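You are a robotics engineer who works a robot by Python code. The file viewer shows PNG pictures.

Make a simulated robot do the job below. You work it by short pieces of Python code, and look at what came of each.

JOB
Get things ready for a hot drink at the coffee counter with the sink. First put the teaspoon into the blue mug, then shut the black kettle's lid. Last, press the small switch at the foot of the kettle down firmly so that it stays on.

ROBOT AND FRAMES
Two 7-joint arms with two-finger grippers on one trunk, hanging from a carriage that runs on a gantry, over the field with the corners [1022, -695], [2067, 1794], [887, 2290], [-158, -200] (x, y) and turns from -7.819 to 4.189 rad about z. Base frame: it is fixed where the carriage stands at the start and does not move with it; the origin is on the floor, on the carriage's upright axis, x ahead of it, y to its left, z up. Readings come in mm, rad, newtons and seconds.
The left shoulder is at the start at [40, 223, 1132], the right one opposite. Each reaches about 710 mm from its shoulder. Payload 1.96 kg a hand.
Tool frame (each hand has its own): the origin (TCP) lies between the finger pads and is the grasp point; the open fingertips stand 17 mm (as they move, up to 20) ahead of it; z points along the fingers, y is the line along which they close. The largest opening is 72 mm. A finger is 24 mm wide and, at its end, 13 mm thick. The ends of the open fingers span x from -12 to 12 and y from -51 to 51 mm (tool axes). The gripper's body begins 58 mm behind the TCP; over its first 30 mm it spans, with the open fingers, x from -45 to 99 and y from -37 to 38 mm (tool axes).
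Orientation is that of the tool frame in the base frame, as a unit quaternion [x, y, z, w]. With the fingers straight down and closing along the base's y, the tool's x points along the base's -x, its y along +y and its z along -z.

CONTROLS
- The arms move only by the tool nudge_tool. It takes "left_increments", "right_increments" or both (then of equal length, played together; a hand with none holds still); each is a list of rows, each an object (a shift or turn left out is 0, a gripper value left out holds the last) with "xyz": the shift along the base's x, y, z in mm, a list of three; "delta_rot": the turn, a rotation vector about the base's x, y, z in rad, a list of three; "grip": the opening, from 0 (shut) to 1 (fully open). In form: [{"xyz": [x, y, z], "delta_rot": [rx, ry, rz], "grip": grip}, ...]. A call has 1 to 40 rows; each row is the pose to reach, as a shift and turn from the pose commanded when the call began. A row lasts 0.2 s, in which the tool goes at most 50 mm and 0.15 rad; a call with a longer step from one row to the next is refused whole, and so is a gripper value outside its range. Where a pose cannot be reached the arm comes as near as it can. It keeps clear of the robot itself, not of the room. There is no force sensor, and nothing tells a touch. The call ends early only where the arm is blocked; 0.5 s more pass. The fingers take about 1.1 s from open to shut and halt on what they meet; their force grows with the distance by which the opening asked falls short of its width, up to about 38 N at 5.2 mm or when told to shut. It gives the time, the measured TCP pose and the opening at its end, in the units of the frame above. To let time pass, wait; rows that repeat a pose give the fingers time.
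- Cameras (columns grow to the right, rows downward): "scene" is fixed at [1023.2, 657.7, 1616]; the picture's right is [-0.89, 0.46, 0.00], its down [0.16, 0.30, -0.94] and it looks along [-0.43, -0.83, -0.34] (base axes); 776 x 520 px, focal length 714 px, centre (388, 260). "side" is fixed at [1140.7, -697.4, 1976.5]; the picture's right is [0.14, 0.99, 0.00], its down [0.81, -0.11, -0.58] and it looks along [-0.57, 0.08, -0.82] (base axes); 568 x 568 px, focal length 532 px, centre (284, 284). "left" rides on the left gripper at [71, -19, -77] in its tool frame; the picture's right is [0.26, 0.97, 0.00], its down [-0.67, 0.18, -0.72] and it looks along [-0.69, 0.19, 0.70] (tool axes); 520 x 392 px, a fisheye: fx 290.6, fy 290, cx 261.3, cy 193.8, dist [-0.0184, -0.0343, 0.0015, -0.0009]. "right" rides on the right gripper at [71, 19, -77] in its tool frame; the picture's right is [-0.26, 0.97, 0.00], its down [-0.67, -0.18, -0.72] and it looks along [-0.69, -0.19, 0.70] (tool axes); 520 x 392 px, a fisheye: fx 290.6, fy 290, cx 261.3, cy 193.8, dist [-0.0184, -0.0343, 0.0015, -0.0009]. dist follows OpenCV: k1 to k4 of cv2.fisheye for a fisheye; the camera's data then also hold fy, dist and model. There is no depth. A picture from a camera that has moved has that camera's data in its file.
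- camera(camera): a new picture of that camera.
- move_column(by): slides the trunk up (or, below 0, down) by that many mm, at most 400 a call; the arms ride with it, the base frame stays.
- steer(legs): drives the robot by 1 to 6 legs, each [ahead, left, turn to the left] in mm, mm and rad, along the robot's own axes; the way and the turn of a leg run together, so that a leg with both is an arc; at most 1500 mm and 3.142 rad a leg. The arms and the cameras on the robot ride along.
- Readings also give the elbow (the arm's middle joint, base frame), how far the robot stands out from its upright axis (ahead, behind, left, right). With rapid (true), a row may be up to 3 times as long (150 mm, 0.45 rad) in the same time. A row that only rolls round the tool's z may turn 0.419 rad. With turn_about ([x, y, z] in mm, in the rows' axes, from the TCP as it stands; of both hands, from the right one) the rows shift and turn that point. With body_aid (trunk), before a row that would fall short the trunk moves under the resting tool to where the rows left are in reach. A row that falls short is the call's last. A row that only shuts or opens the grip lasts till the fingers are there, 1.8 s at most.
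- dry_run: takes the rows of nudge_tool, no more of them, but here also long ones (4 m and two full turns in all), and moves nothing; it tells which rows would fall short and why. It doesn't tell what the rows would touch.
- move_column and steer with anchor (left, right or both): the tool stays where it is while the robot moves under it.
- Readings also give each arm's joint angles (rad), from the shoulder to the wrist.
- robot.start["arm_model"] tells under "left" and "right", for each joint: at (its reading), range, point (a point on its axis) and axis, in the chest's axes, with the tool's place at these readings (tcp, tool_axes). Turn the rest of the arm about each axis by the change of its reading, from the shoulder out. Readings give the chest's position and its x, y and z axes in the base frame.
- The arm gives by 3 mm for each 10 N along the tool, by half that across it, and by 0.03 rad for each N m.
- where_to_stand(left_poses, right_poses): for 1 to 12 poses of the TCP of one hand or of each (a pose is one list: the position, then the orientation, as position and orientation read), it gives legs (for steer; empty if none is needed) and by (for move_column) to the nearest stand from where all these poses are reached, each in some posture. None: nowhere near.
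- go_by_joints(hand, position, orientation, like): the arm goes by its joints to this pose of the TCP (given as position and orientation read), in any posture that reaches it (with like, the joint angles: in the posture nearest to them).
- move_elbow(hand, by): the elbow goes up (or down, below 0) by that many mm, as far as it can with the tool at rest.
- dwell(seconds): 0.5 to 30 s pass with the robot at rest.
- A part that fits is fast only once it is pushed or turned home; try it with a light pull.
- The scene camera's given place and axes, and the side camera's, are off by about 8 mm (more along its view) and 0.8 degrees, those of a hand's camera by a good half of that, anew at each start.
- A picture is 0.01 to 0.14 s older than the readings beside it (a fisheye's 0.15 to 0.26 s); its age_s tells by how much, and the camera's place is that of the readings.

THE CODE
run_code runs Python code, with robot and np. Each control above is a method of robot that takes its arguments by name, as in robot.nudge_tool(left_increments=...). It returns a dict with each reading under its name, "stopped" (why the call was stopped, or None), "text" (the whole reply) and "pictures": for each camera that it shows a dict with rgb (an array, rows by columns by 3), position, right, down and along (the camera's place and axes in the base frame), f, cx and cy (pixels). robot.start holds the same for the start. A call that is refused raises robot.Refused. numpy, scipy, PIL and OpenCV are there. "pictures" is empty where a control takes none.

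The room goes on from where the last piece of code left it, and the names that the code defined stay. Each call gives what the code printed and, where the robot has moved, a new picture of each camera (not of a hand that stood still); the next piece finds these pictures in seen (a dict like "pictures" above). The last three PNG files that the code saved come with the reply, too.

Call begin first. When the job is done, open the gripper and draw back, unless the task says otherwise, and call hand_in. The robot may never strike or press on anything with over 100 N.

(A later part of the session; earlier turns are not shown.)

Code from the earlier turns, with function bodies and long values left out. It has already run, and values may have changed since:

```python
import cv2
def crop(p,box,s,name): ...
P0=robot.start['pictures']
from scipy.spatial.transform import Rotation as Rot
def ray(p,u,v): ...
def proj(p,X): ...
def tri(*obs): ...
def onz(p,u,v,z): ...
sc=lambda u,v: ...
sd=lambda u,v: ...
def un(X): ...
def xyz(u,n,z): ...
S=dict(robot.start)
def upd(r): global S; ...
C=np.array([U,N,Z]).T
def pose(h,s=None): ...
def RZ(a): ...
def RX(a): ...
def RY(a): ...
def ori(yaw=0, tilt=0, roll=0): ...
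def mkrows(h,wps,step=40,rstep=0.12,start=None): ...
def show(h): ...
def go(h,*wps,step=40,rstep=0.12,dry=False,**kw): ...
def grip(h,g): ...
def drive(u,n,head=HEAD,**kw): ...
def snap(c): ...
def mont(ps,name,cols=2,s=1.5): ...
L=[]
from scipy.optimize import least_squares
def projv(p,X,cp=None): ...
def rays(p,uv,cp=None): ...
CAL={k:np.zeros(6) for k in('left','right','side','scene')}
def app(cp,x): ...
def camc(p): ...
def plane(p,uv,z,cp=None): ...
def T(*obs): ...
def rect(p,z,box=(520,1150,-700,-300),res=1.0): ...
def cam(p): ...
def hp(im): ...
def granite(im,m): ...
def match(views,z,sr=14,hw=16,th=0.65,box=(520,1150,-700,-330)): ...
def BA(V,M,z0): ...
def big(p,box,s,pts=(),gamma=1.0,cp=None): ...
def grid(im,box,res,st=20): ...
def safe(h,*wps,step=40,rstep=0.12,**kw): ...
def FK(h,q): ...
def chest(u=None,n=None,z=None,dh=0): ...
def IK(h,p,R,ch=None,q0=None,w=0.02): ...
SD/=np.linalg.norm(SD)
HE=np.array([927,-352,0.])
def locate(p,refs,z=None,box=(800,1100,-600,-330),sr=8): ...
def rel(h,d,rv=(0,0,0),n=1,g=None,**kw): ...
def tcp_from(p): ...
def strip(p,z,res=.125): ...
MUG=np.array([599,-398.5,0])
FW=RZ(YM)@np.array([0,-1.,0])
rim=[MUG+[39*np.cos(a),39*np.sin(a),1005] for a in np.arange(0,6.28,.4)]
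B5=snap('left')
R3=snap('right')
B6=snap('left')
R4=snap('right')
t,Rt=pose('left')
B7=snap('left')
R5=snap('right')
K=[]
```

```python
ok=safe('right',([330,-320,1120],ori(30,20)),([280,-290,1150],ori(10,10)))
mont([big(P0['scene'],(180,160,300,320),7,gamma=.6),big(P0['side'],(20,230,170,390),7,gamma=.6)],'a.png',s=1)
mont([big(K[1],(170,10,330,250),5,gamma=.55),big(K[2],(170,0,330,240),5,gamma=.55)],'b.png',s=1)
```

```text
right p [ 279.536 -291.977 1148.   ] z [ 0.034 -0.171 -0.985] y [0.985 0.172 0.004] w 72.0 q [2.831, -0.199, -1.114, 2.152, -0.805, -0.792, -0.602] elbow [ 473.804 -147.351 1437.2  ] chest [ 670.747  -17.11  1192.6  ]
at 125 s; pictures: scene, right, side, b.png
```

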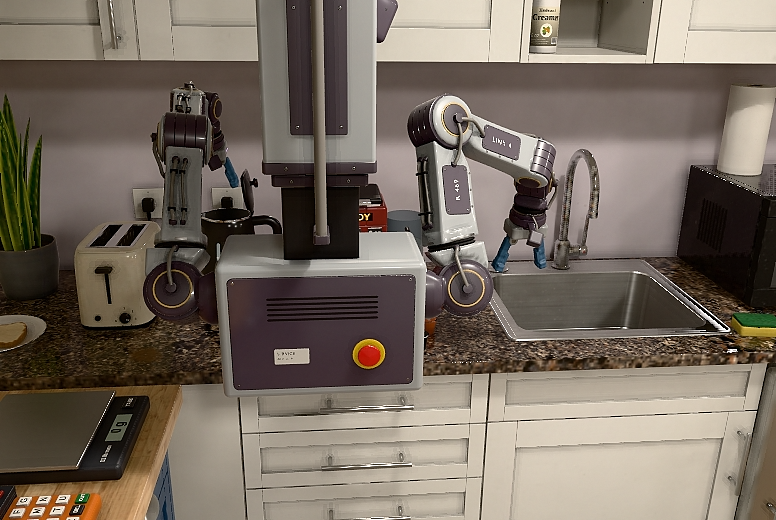

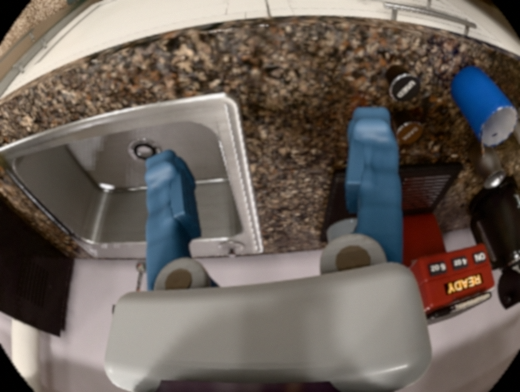

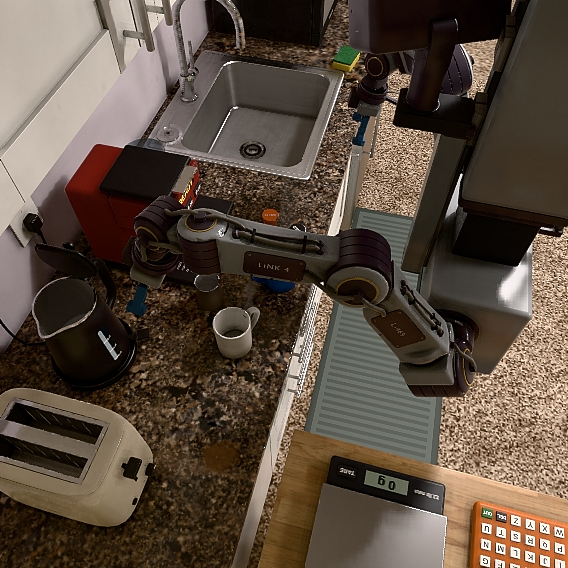

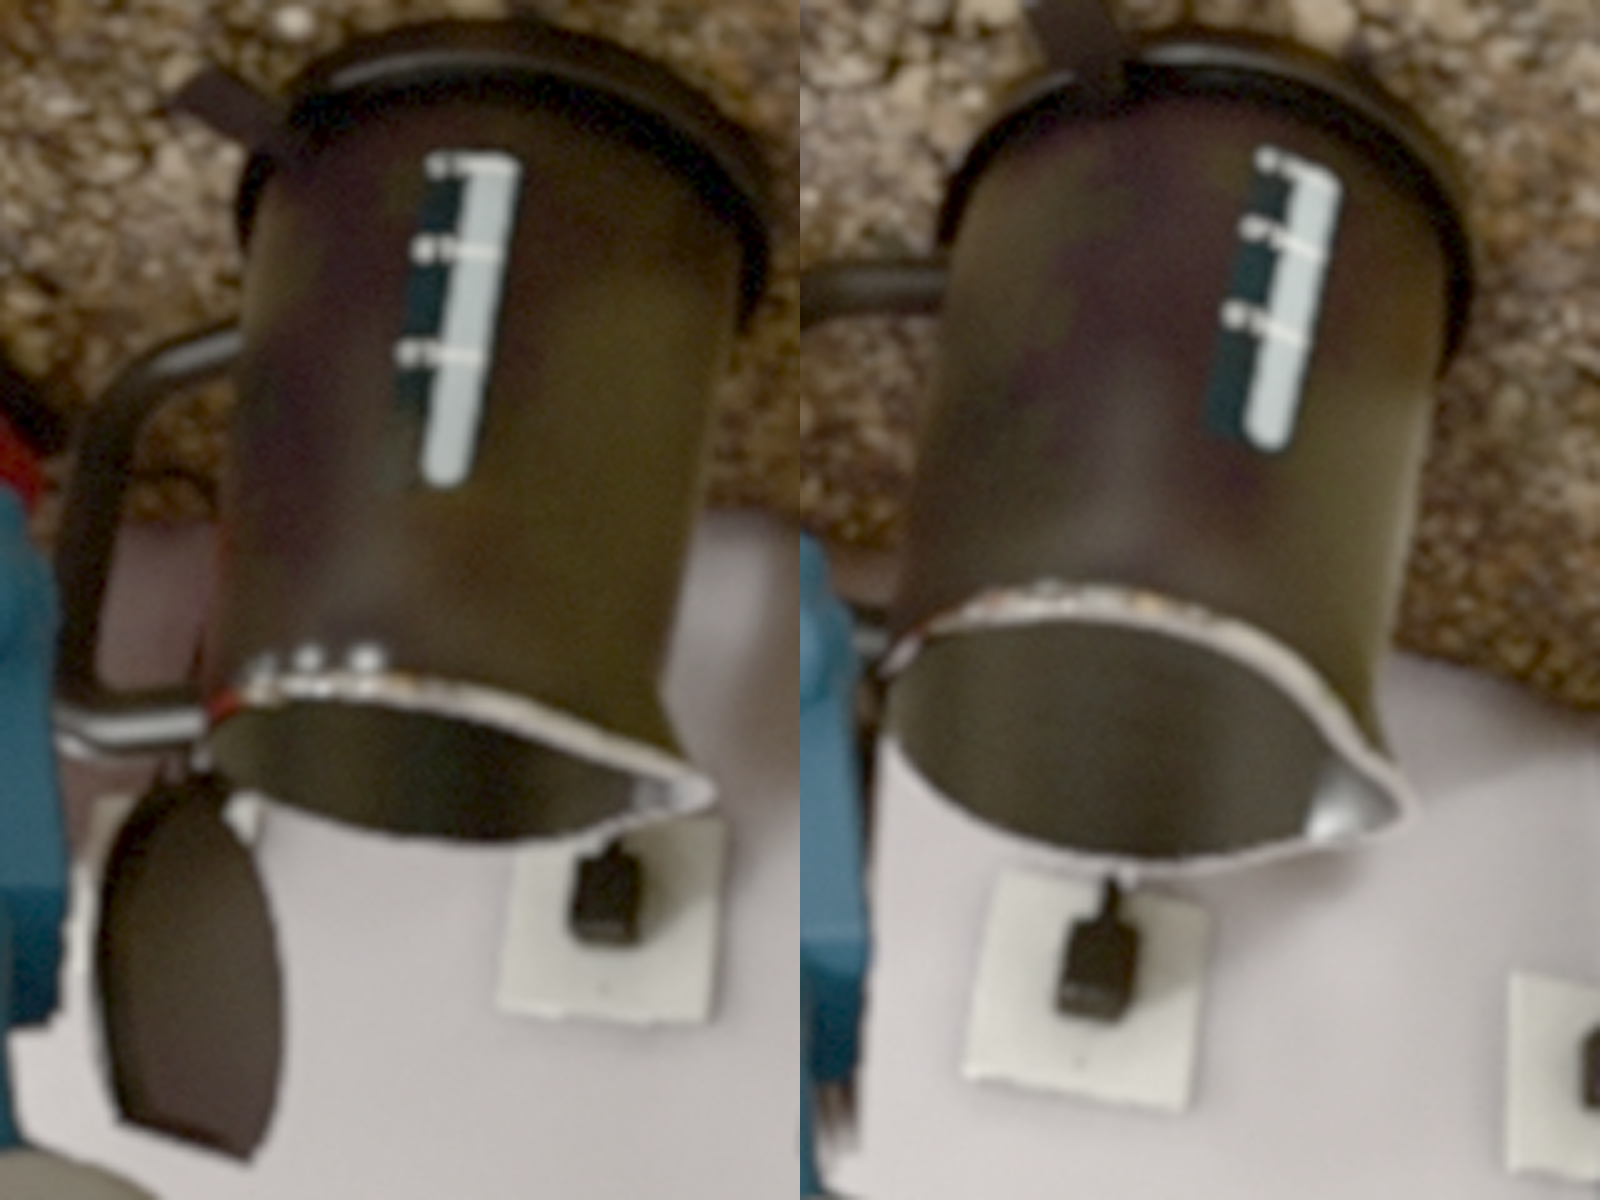

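```python
cnt=[0]
def out(ims,cols=2,s=1):
    cnt[0]+=1;mont(ims,f'o{cnt[0]}.png',cols=cols,s=s)
out([big(P0['scene'],(180,160,300,320),6,gamma=.6),big(P0['side'],(20,230,170,390),6,gamma=.6)])
out([big(L[4],(150,120,310,280),5,gamma=.5),big(L[5],(200,170,360,330),5,gamma=.5)])
```

```text
at 125 s; pictures: o1.png, o2.png
```

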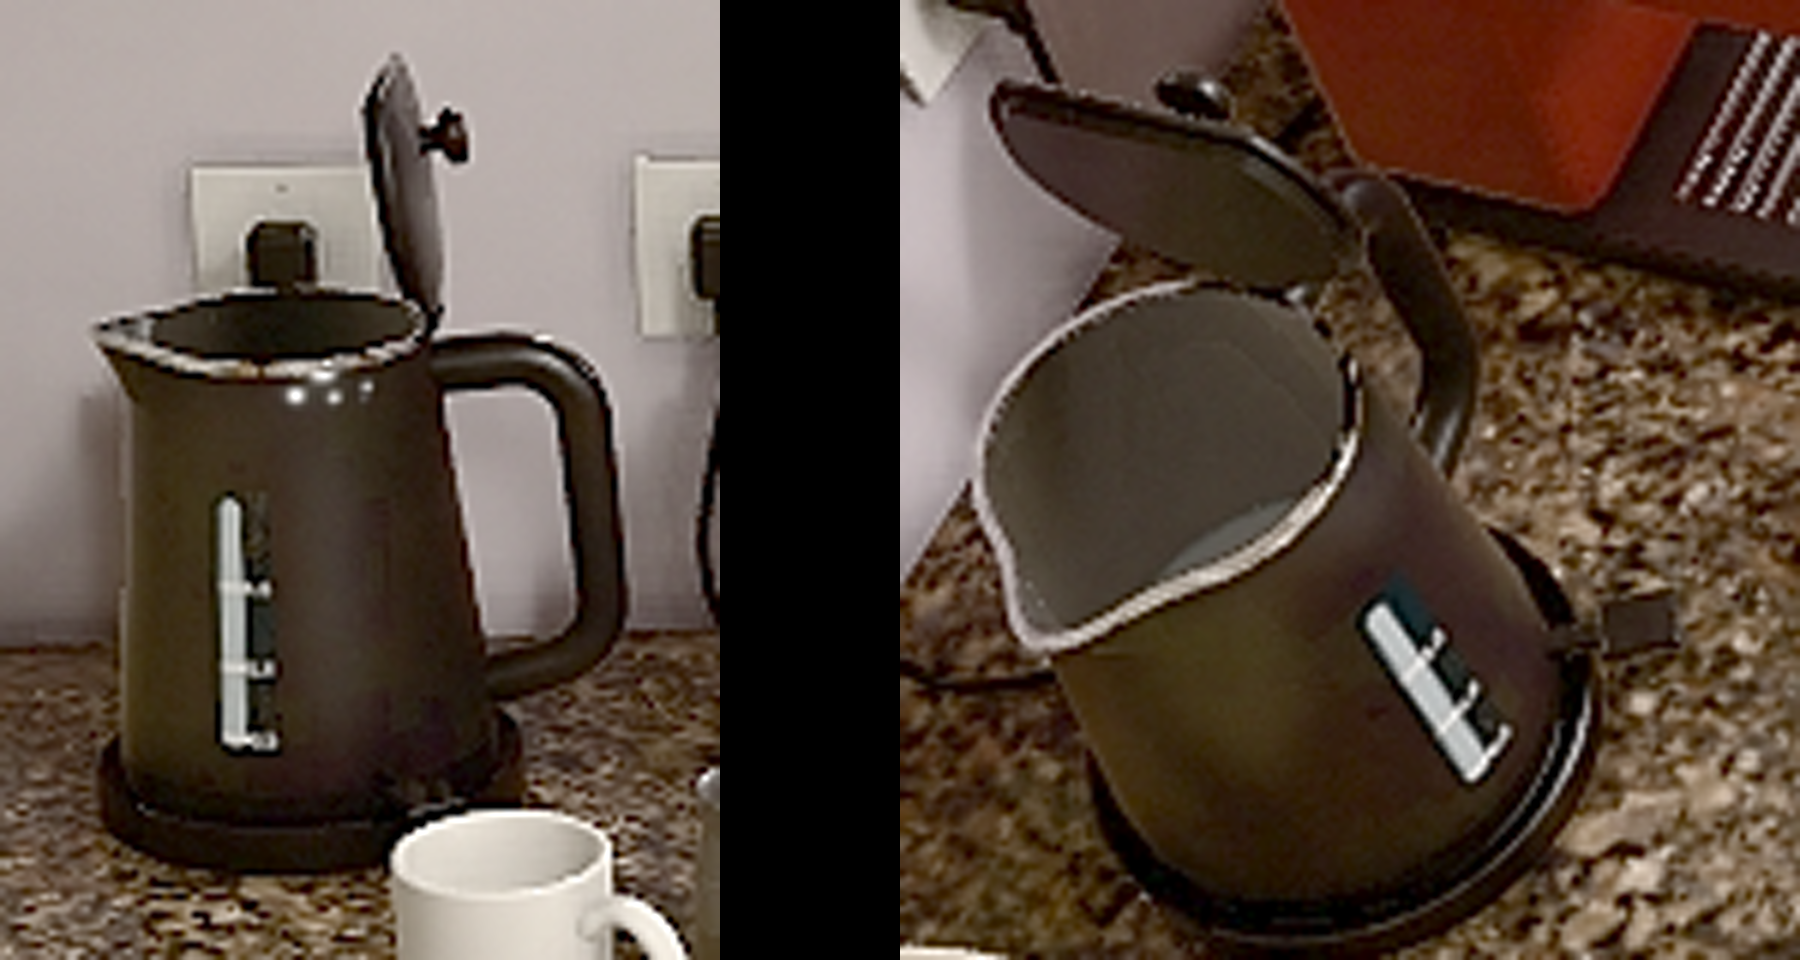

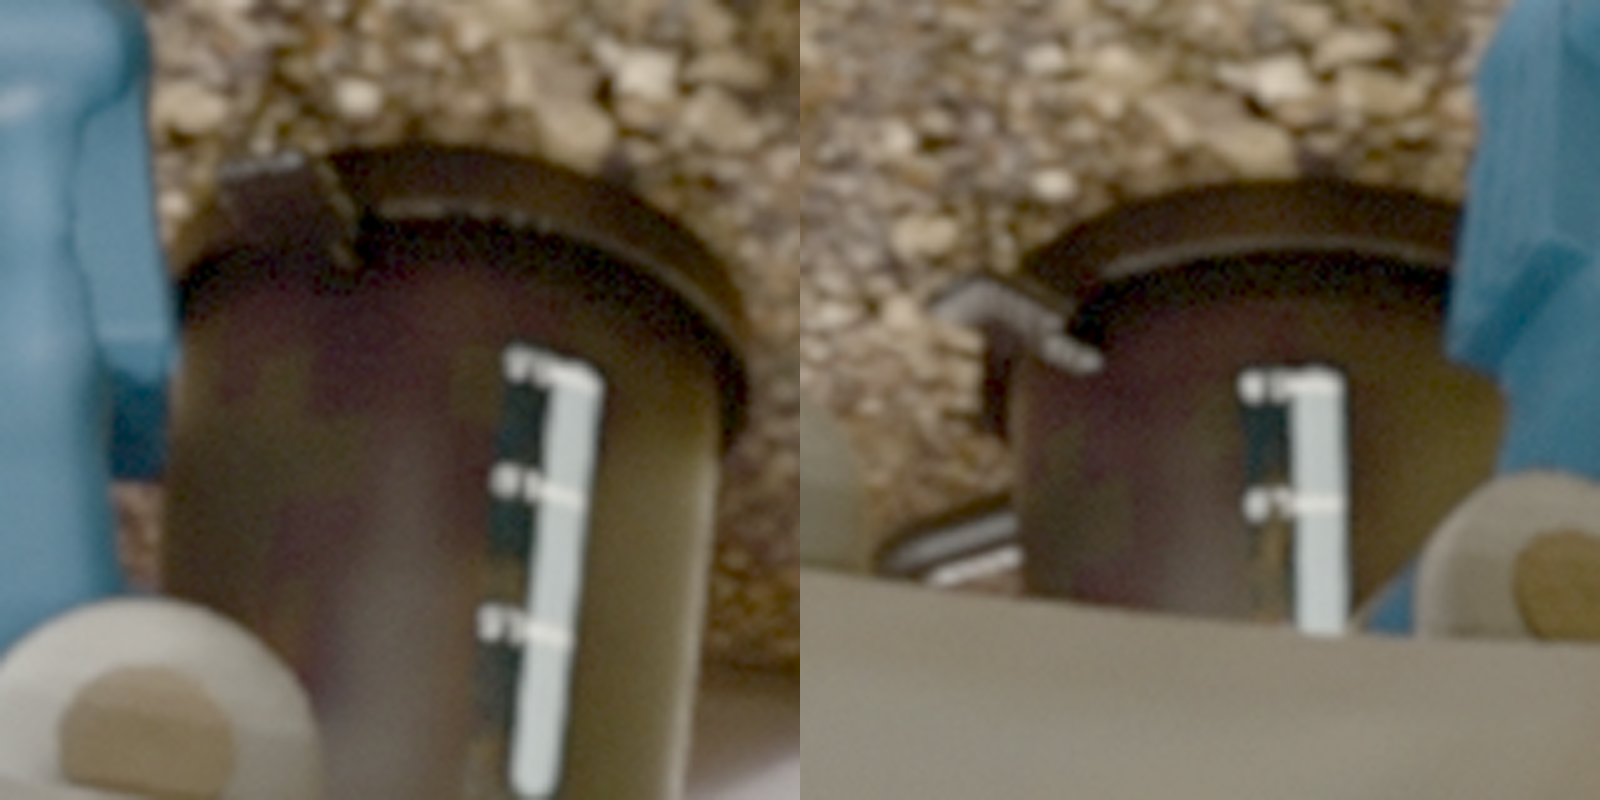

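```python
def px(p,x0,y0,s,off=0): return lambda u,v:(p,x0+(u-off+.5)/s-.5,y0+(v+.5)/s-.5)
sc=px(P0['scene'],180,160,6);sd=px(P0['side'],20,230,6,900)
k1=px(K[1],170,10,5);k2=px(K[2],170,0,5,800);l4=px(L[4],150,120,5);l5=px(L[5],200,170,5,800)
PT={}
for n,o in [('spout',[sd(1030,645),k1(715,797),k2(1415,808)]),('g1.0',[sd(1455,716),k1(475,251),k2(1297,245),l4(565,496),l5(1320,504)]),('g1.5',[sd(1420,662),k1(462,356),k2(1283,331),l4(548,632)]),
 ('gtop',[sd(1370,605),k1(443,487),k2(1268,450),l4(535,800)]),
 ('lidA',[sd(1225,135),k1(120,1120)]),('lidB',[sd(1000,90),k1(250,1160)]),('hinge',[sd(1325,290),k1(195,765)]),
 ('swA',[sd(1678,640),k1(212,66),l4(302,160),l5(980,280)]),('swB',[sd(1670,592),k1(168,103),l4(220,178),l5(935,312)])]:
    PT[n]=T(*o)[0];print(n,*T(*o))
sc0=px(P0['scene'],100,150,3.5);sd0=px(P0['side'],0,200,3.5)
obs=[(PT['spout'],sc(95,332)),(PT['g1.0'],sc(235,668)),(PT['g1.5'],sc(233,587)),(PT['gtop'],sc(230,497)),(MUG+[0,0,1005],sc0(895,558)),(HE+[0,0,912],sc0(340,750)),(HE+SD*122+[0,0,921],sc0(213,685)),(plane(P0['side'],sd0(812,427)[1:],1005),sc0(574,532))]
for h,pp in [('right',(461.5,342.5)),('left',(578,454))]:
    obs.append((un(robot.start[h+'_position'])-[0,0,17],(None,*pp)))
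X=np.array([o[0] for o in obs]);uv=np.array([o[1][1:] for o in obs]);cb=cam(P0['scene'])
r=least_squares(lambda x:np.concatenate([(projv(P0['scene'],X,app(cb,x))-uv).ravel(),x[:3]/10,x[3:]/.02]),np.zeros(6),loss='soft_l1');CAL['scene']=r.x;print(r.x,r.fun[:-6].round(1))
for n,o in [('knob',[sc(457,137),sd(1193,95)]),('lidA',[sc(368,100),sd(1225,135),k1(120,1120)]),('lidB',[sc(393,55),sd(1000,90),k1(250,1160)]),('hinge',[sc(433,320),sd(1325,290),k1(195,765)]),('rimc',[sc(280,330),sd(1170,450)])]:
    PT[n]=T(*o)[0];print(n,*T(*o))
# cabinet lower front edge: intersect the two planes through the edge
def pl(p,a,b):
    o,d=rays(p,[a,b]);n=np.cross(d[0],d[1]);return o,n/np.linalg.norm(n)
o1,n1=pl(P0['scene'],(50,59),(500,62))
for q in [(0,182),(60,122),(122,70),(183,3)]:
    o,d=rays(P0['side'],q);print('cab',q,o+d*((o1-o)@n1)/(d@n1))
out([big(P0['side'],(0,0,260,260),4)],cols=1)
```

```text
spout [ 978.977 -745.454 1121.315] [1.455 2.543 3.146]
g1.0 [ 917.732 -670.763  999.646] [1.638 1.186 0.905 0.307 1.085]
g1.5 [ 916.631 -674.582 1032.668] [2.285 2.132 0.244 0.606]
gtop [ 917.02  -680.15  1069.969] [1.614 0.621 1.04  0.68 ]
lidA [ 848.728 -710.306 1226.011] [1.059 1.059]
lidB [ 851.653 -784.087 1226.243] [0.074 0.074]
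hinge [ 843.393 -715.466 1130.928] [3.966 3.966]
swA [ 846.053 -630.118  951.125] [0.765 1.518 0.475 1.086]
swB [ 828.942 -640.554  952.026] [0.818 0.735 0.881 0.846]
[13.589 -1.527  4.393  0.004  0.019 -0.008] [-1.  -0.2  0.2 -0.2  0.4  0.  -0.  -0.2 -0.1  0.8  1.3  0.3 -0.9 -0.8  0.5  0.7 -0.5  0.2  0.1 -0.4]
knob [ 824.233 -743.191 1202.827] [0.797 0.797]
lidA [ 852.807 -706.333 1227.567] [3.355 2.805 2.813]
lidB [ 852.469 -783.134 1227.171] [0.822 0.273 0.913]
hinge [ 839.379 -719.506 1129.062] [3.871 3.681 5.512]
rimc [ 901.719 -740.401 1121.228] [1.218 1.218]
cab (0, 182) [ 943.94  -665.658 1497.556]
cab (60, 122) [ 820.742 -648.482 1498.897]
cab (122, 70) [ 690.699 -615.145 1501.391]
cab (183, 3) [ 488.772 -595.3   1502.998]
at 125 s; pictures: o3.png
```

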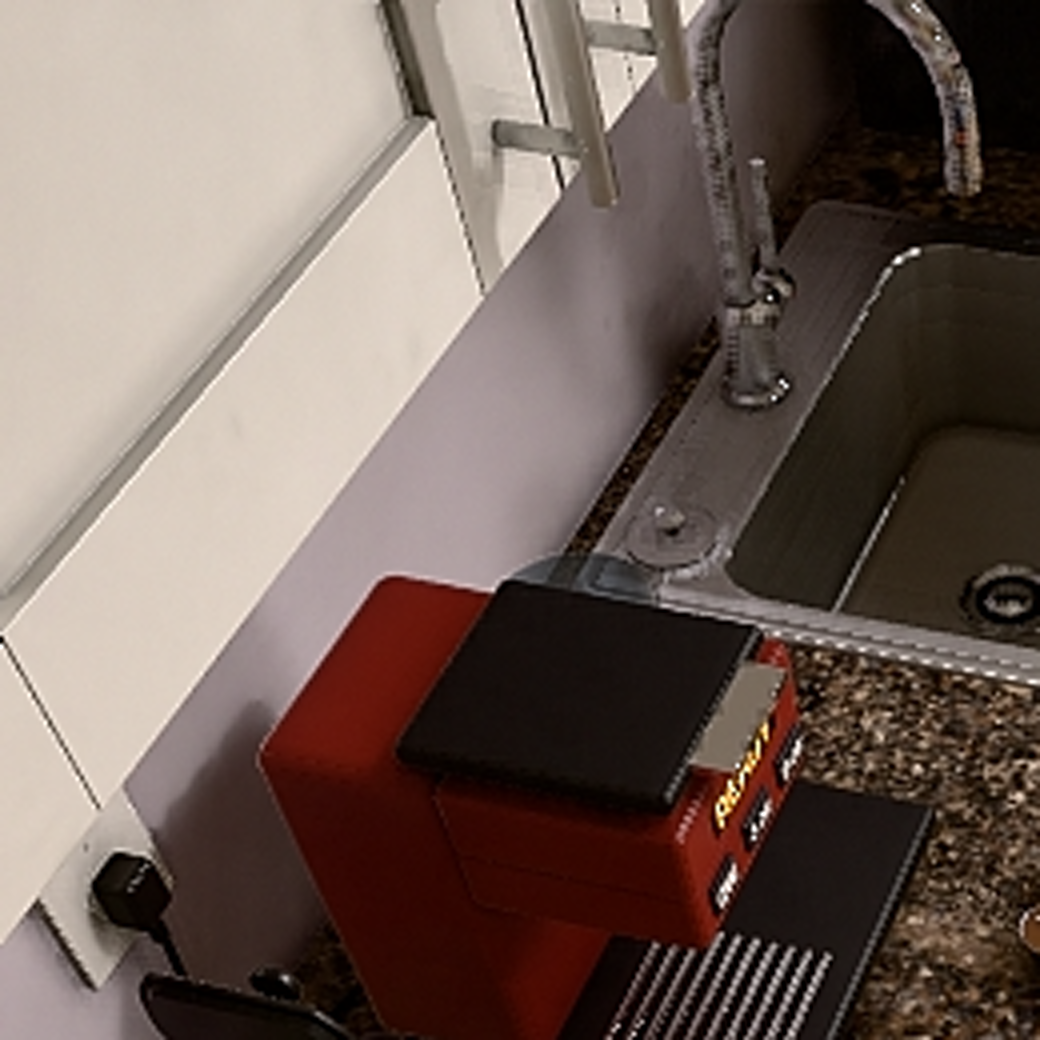

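```python
print('coffee corner',T((P0['side'],65,188),(P0['scene'],321,186)),T((P0['side'],176,236),(P0['scene'],322,243)))
print('white',plane(P0['side'],sd0(812,427)[1:],1005),'jug',T(sc0(728,492),sd0(725,285)))
for ch in [(670,-17,1192),(670,-100,1192),(700,-100,1192),(620,-120,1192),(670,-100,1130)]:
    print(ch)
    for nm,p,R in [('l0',[790,-730,1220],ori(0,45)),('l1',[915,-730,1175],ori(0,45)),('l0b',[790,-730,1220],ori(-10,50)),('sw',[843,-637,965],ori(-20,20))]:
        q,e,m,pts=IK('left',np.array(p),R,chest(*ch),q0=[2.3,.3,.5,1.5,.6,-.3,0]);print(nm,q,round(e,2),round(m,2),pts[3].round(),pts[5].round())
```

```text
coffee corner (array([ 663.326, -849.513, 1167.245]), array([1.87, 1.87])) (array([ 665.256, -613.7  , 1085.879]), array([0.938, 0.938]))
white [ 794.246 -452.082 1005.   ] jug (array([ 701.52 , -542.042,  994.415]), array([0.327, 0.327]))
(670, -17, 1192)
l0 [ 1.928 -0.186 -0.085  0.207 -0.    -0.843  0.205] 3.48 0.17 [ 847. -307. 1256.] [ 799. -569. 1323.]
l1 [ 1.856  0.042  0.023  0.208 -0.    -0.807 -0.048] 1.98 0.17 [ 903. -315. 1239.] [ 914. -585. 1287.]
l0b [ 1.916 -0.135  0.076  0.208 -0.    -0.768 -0.034] 2.38 0.17 [ 856. -309. 1253.] [ 817. -573. 1318.]
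sw [ 1.722 -0.019  0.197  0.538  0.121 -0.849 -0.437] 0.0 0.38 [ 882. -319. 1204.] [ 863. -581. 1128.]
(670, -100, 1192)
l0 [ 2.27  -0.084  0.557  0.791  0.68  -0.559 -0.376] 0.0 0.32 [ 856. -353. 1340.] [ 790. -608. 1342.]
l1 [ 2.283  0.287  0.567  1.064  0.586 -0.36  -0.56 ] 0.0 0.68 [ 952. -348. 1340.] [ 915. -608. 1297.]
l0b [ 2.286  0.105  0.745  0.985  0.633 -0.349 -0.574] 0.0 0.51 [ 901. -351. 1348.] [ 813. -599. 1331.]
sw [ 2.033  0.252  0.561  1.343  0.508 -0.358 -0.679] 0.0 0.65 [ 943. -380. 1285.] [ 863. -581. 1128.]
(700, -100, 1192)
l0 [ 2.248 -0.186  0.48   0.714  0.632 -0.631 -0.278] 0.0 0.22 [ 862. -353. 1332.] [ 790. -608. 1342.]
l1 [ 2.272  0.228  0.605  1.058  0.625 -0.343 -0.521] 0.0 0.63 [ 966. -351. 1341.] [ 915. -608. 1297.]
l0b [ 2.264  0.017  0.754  0.916  0.656 -0.366 -0.54 ] 0.0 0.42 [ 908. -354. 1343.] [ 813. -599. 1331.]
sw [ 2.008  0.192  0.618  1.314  0.555 -0.349 -0.645] 0.0 0.59 [ 957. -384. 1281.] [ 863. -581. 1128.]
(620, -120, 1192)
l0 [ 2.366  0.14   0.673  1.061  0.746 -0.4   -0.477] 0.0 0.54 [ 862. -358. 1363.] [ 790. -608. 1342.]
l1 [ 2.353  0.45   0.56   1.187  0.592 -0.32  -0.66 ] 0.0 0.61 [ 943. -348. 1345.] [ 915. -608. 1297.]
l0b [ 2.364  0.306  0.772  1.203  0.65  -0.269 -0.645] 0.0 0.6 [ 903. -353. 1359.] [ 813. -599. 1331.]
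sw [ 2.112  0.391  0.476  1.486  0.458 -0.317 -0.744] 0.0 0.79 [ 930. -383. 1298.] [ 863. -581. 1128.]
(670, -100, 1130)
l0 [ 2.305 -0.191  0.203  0.588  0.347 -0.901 -0.096] 0.0 0.21 [ 838. -347. 1280.] [ 790. -608. 1342.]
l1 [ 2.342  0.195  0.489  0.885  0.593 -0.581 -0.557] 0.0 0.6 [ 930. -342. 1292.] [ 915. -608. 1297.]
l0b [ 2.349 -0.016  0.573  0.764  0.554 -0.63  -0.5  ] 0.0 0.39 [ 873. -342. 1296.] [ 813. -599. 1331.]
sw [ 2.175  0.262  0.588  1.363  0.588 -0.47  -0.689] 0.0 0.66 [ 945. -364. 1256.] [ 863. -581. 1128.]
at 125 s; pictures: none, as the robot has not moved
```

```python
pp,RR=np.array([920,-460,1220.]),ori(0,35)
ok=safe('left',(pp,RR))
if ok:
    q,e,m,pts=IK('left',pp,RR,q0=[2.6,.5,.6,1.7,.7,-.4,-.4]);print(q,e,m,pts[3])
    r=upd(robot.go_by_joints(hand='left',position=(C@pp).tolist(),orientation=Rot.from_matrix(C@RR).as_quat().tolist(),like=q.tolist()));show('left')
```

```text
left p [ 918.602 -462.056 1220.5  ] z [ 0.006 -0.581 -0.814] y [1.    0.005 0.003] w 72.1 q [2.733, 0.7, 0.887, 1.836, 1.171, -0.309, -0.511] elbow [1044.981 -157.439 1382.3  ] chest [ 670.747  -17.11  1192.4  ]
[ 2.77   0.692  0.833  1.848  1.13  -0.336 -0.506] 0.00015841315236861722 0.19677697702440655 [1043.726 -152.353 1384.85 ]
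left p [ 920.136 -460.544 1220.7  ] z [ 0.007 -0.576 -0.817] y [1.    0.006 0.005] w 72.1 q [2.74, 0.707, 0.883, 1.84, 1.175, -0.316, -0.517] elbow [1048.194 -156.308 1377.3  ] chest [ 670.839  -17.071 1192.4  ]
at 128 s; pictures: scene, left, side
```

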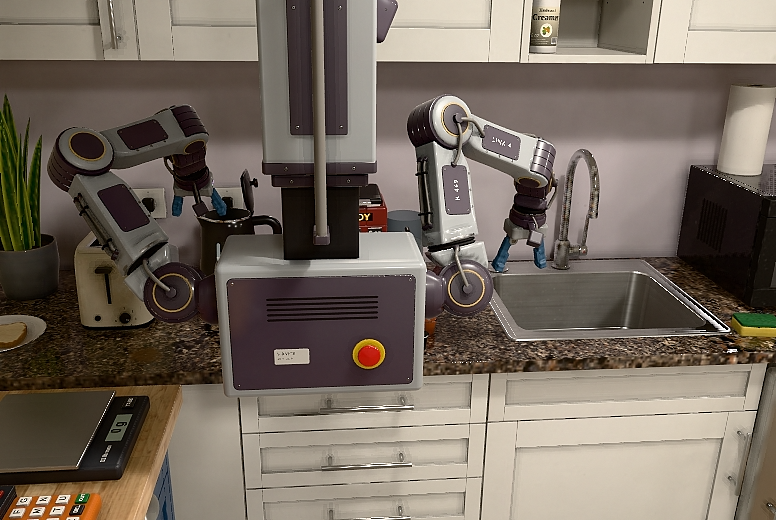

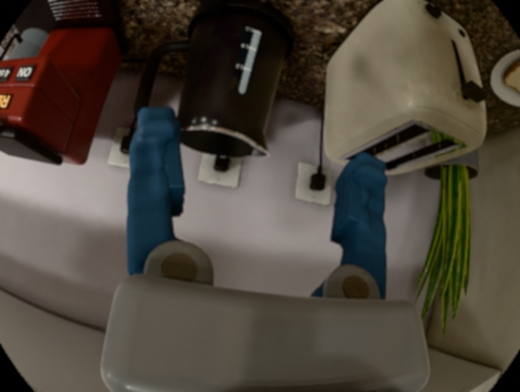

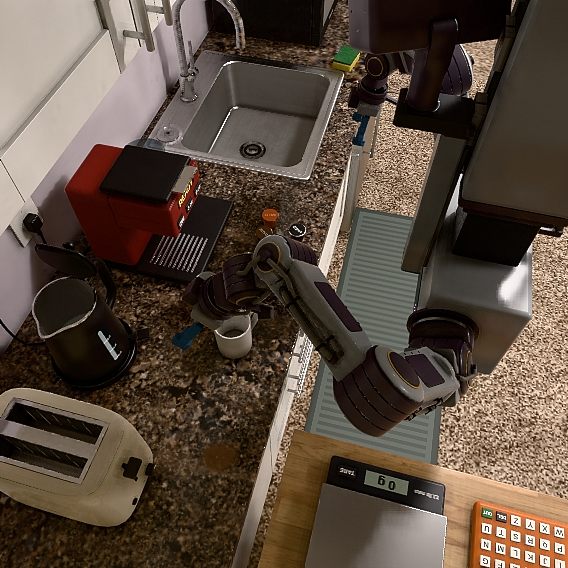

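```python
tap=T((P0['side'],241,48),(P0['scene'],594,218));print('tap end',tap)
rp=pose('right')[0]+[-70,-123,0];print('right hand will be',rp,np.linalg.norm((rp-tap[0])[:2]))
if np.linalg.norm((rp-tap[0])[:2])>190:
    drive(600,-140);show('left');show('right')
    for p,R in [([850,-590,1220],ori(0,42)),([790,-600,1225],ori(12,40))]:
        if not safe('left',(p,R)):break
        robot.dwell(seconds=.5);K.append(snap('left'))
    out([big(p,(130,0,390,300),3.4,[PT[k] for k in('knob','lidA','lidB','rimc','spout')],gamma=.6) for p in K[-2:]])
```

```text
tap end (array([ -19.107, -680.096, 1114.599]), array([3.596, 3.596]))
right hand will be [ 209.798 -415.084 1147.9  ] 350.18351835649605
robot [ 601.349 -141.442   -1.968]
left p [ 849.483 -584.21  1221.   ] z [-0.002 -0.576 -0.817] y [ 1.    -0.004  0.   ] w 72.1 q [2.74, 0.709, 0.883, 1.84, 1.173, -0.318, -0.522] elbow [ 972.924 -279.309 1380.1  ] chest [ 600.409 -140.752 1191.7  ]
right p [ 210.709 -413.793 1148.   ] z [ 0.036 -0.167 -0.985] y [0.985 0.175 0.006] w 72.0 q [2.831, -0.199, -1.114, 2.152, -0.805, -0.792, -0.604] elbow [ 404.356 -273.114 1436.   ] chest [ 600.409 -140.752 1191.7  ]
left p [ 849.    -590.811 1218.7  ] z [ 0.011 -0.666 -0.746] y [1.    0.01  0.006] w 72.1 q [2.749, 0.759, 0.88, 1.929, 1.126, -0.171, -0.471] elbow [ 984.01  -273.681 1373.   ] chest [ 600.195 -141.276 1191.7  ]
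left p [ 791.99  -598.899 1226.   ] z [ 0.132 -0.635 -0.761] y [ 0.979  0.206 -0.003] w 72.1 q [2.679, 0.449, 0.953, 1.801, 1.201, -0.23, -0.136] elbow [ 915.962 -303.534 1402.3  ] chest [ 600.195 -141.276 1191.7  ]
at 132 s; pictures: scene, right, left, side, o4.png
```

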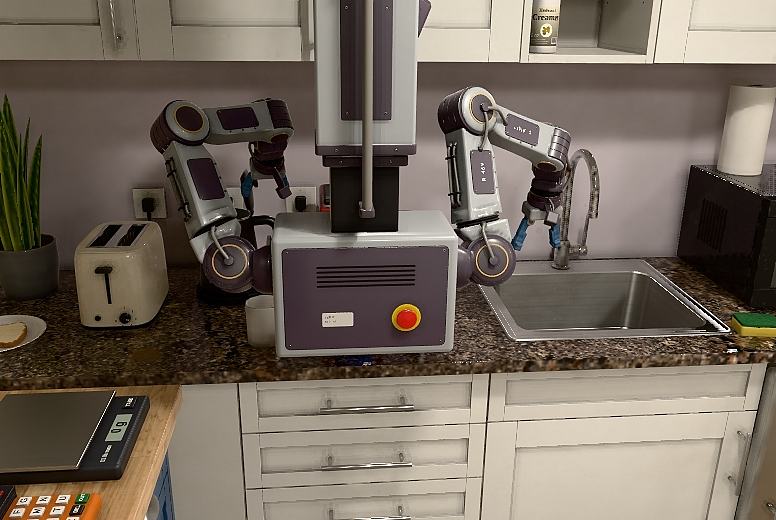

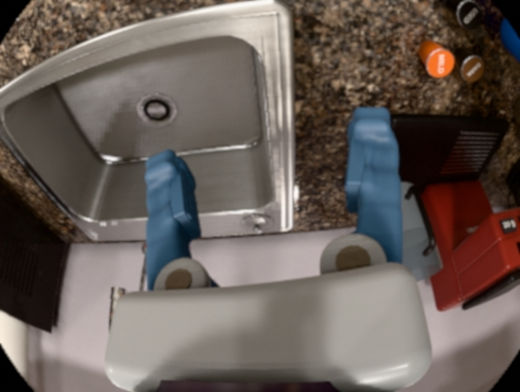

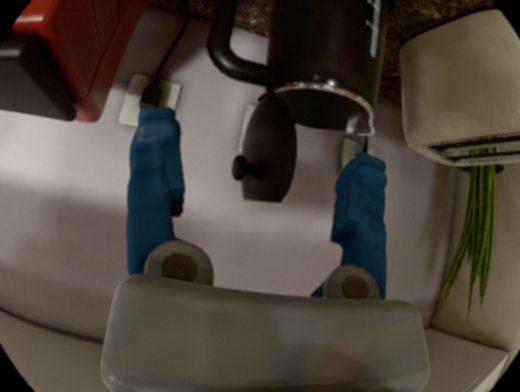

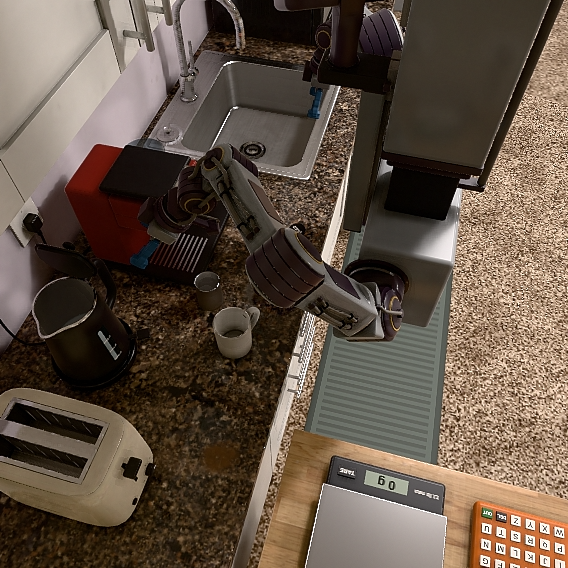

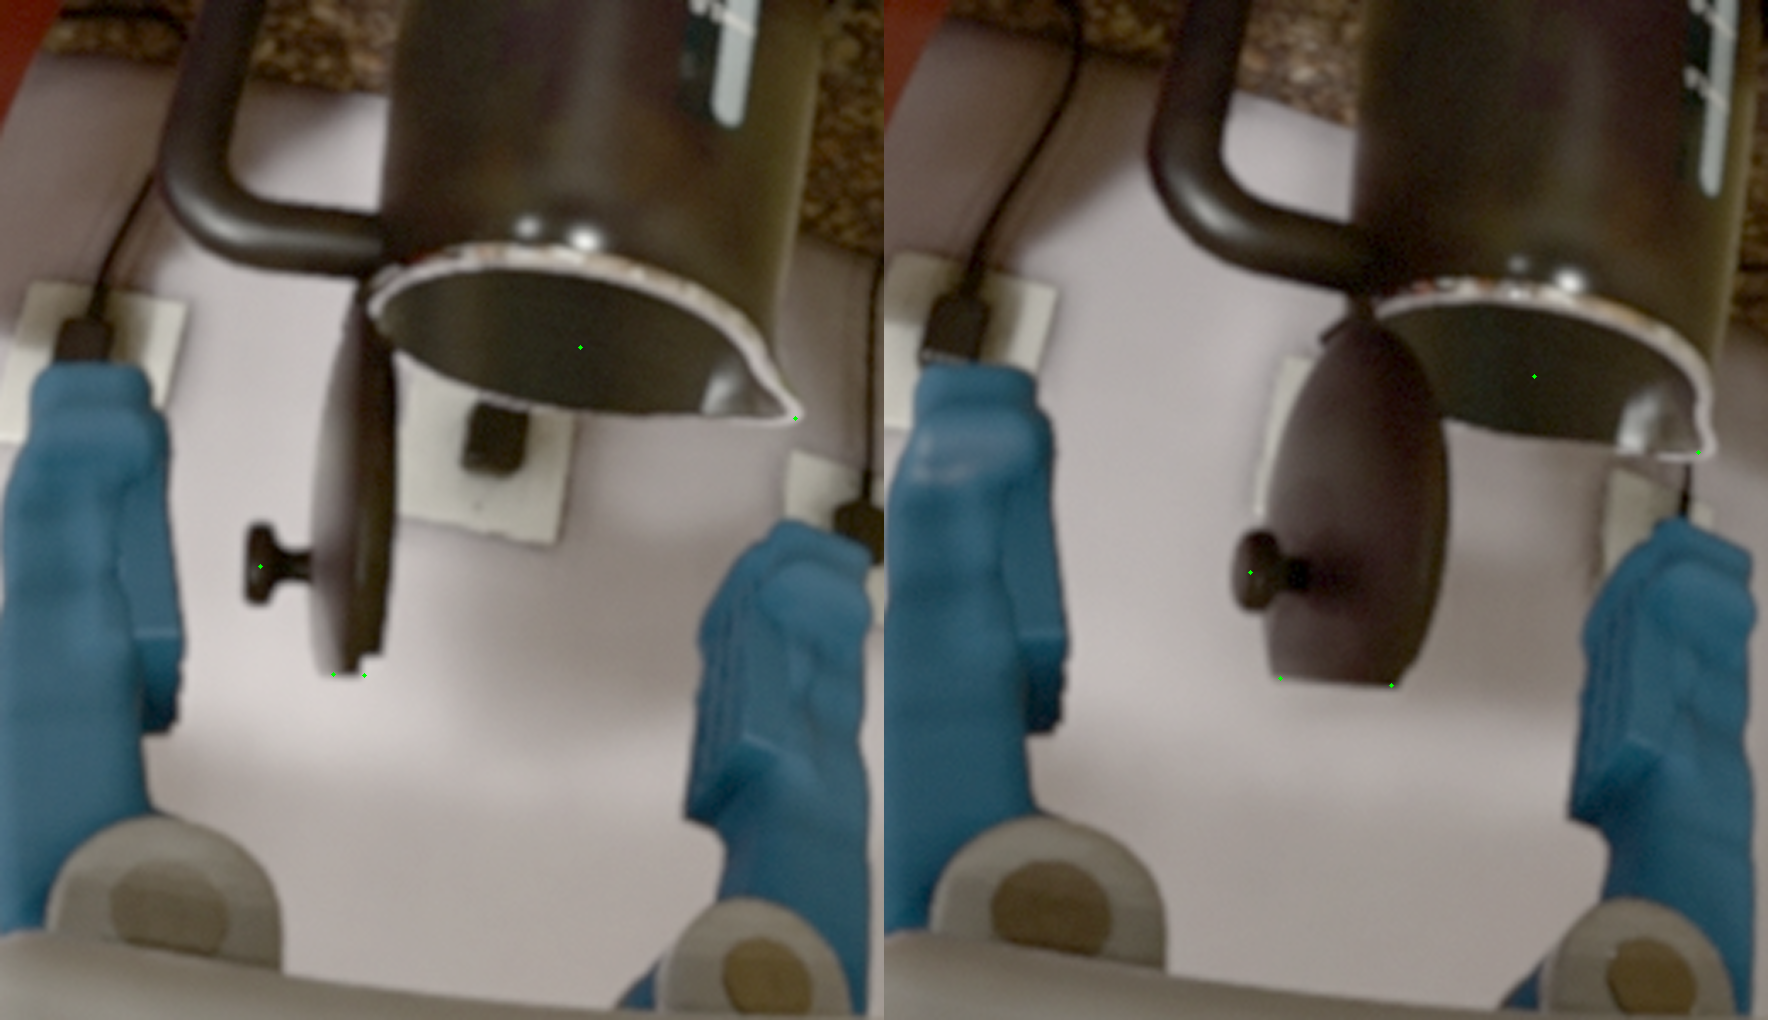

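```python
def vrect(p,n,box=(780,1000,1090,1250),res=.25,gamma=.6,pts=()):
    us=np.arange(box[0],box[1],res);zs=np.arange(box[3],box[2],-res)
    uu,zz=np.meshgrid(us,zs);Gd=np.stack([uu,np.full_like(uu,n),zz],-1)
    uv=projv(p,Gd).astype(np.float32)
    im=cv2.remap((255*(p['rgb']/255.)**gamma).astype(np.uint8),uv[...,0],uv[...,1],cv2.INTER_CUBIC)
    for u in range(int(box[0]),int(box[1]),20):
        cv2.putText(im,str(u),(int((u-box[0])/res)-12,12),0,.4,(0,255,0))
        for z in range(int(box[2]),int(box[3]),20): cv2.circle(im,(int((u-box[0])/res),int((box[3]-z)/res)),1,(0,255,0),-1)
    for z in range(int(box[2]),int(box[3]),20): cv2.putText(im,str(z),(0,int((box[3]-z)/res)+4),0,.4,(0,255,0))
    for X in pts: cv2.circle(im,(int((X[0]-box[0])/res),int((box[3]-X[-1])/res)),3,(255,0,0),-1)
    return im
out([vrect(p,-743) for p in (K[-2],K[-1],P0['scene'],K[1])])
a=px(K[-2],130,0,3.4);b=px(K[-1],130,0,3.4,884)
print(T(a(260,564),b(1257,570),sc(457,137),sd(1193,95)))
```

```text
(array([ 824.613, -742.724, 1202.569]), array([0.528, 1.29 , 0.251, 1.371]))
at 132 s; pictures: o5.png
```

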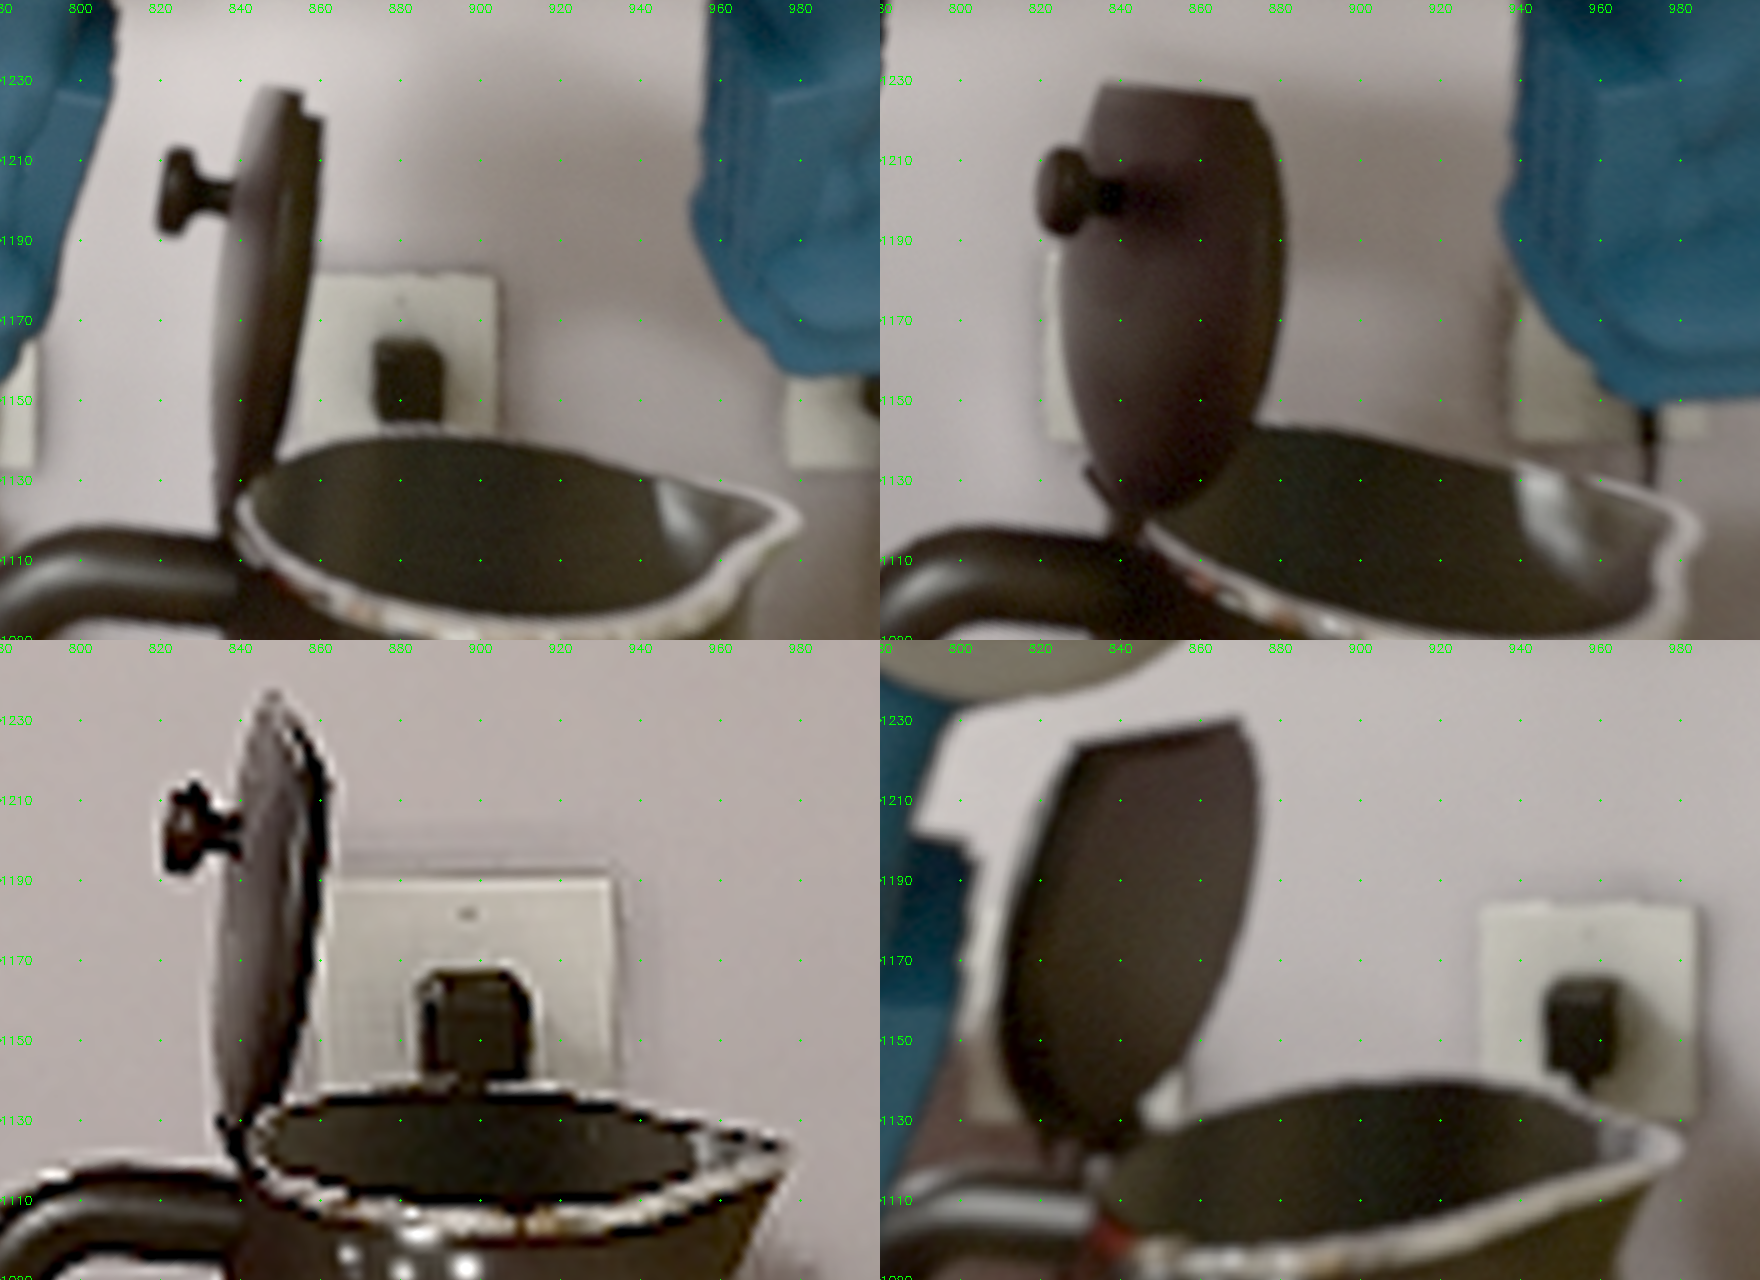

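```python
grip('left',0)
HG=np.array([837.5,-747,1123.]);RL=ori(0,40)
def lidp(th,gap=0,al=77):
    a=np.radians(th);e=np.array([np.cos(a),0,np.sin(a)]);m=np.array([-np.sin(a),0,np.cos(a)])
    sup=18*abs(np.sin(a))+11.5*abs(np.cos(a))
    return HG+e*al+m*(27+sup+gap)-RL[:,2]*12
for th in (83,60,40,20,0): print(th,lidp(th))
s0=lidp(83,14)
go('left',(s0+[0,70,15],RL),(s0,RL),*[(lidp(t),RL) for t in range(80,-1,-10)],dry=True)
ok=safe('left',(s0+[0,70,15],RL),(s0,RL),step=20)
go('right',([420,-440,1200],ori(35,25)),([500,-470,1220],ori(55,35)),dry=True)
robot.dwell(seconds=.5);p=snap('left');q=snap('side')
out([big(p,(130,0,390,300),3,gamma=.6),big(q,(0,180,200,380),4.5,gamma=.6)])
```

```text
left width 0.0
83 [ 800.961 -739.287 1214.257]
60 [ 834.138 -739.287 1223.046]
40 [ 866.03  -739.287 1217.982]
20 [ 894.82  -739.287 1199.84 ]
0 [ 914.5   -739.287 1170.693]
every row is in reach
left p [ 787.1   -739.216 1216.7  ] z [-0.002 -0.641 -0.768] y [ 1.    -0.001 -0.001] w 0.0 q [2.337, 0.183, 0.763, 0.998, 0.894, -0.461, -0.621] elbow [ 849.083 -379.853 1357.2  ] chest [ 600.195 -141.276 1191.7  ]
right hand would fall short: row 2, 3, 4, 5, 6, 7, 8, 9, 10 (row 2: the arm would meet the robot's body; short by 12.0 mm and 0.035 rad; another posture of the arm reaches the last pose; with body_aid the robot looks for a place from which the rows are in reach)
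at 136 s; pictures: scene, left, side, o6.png
```

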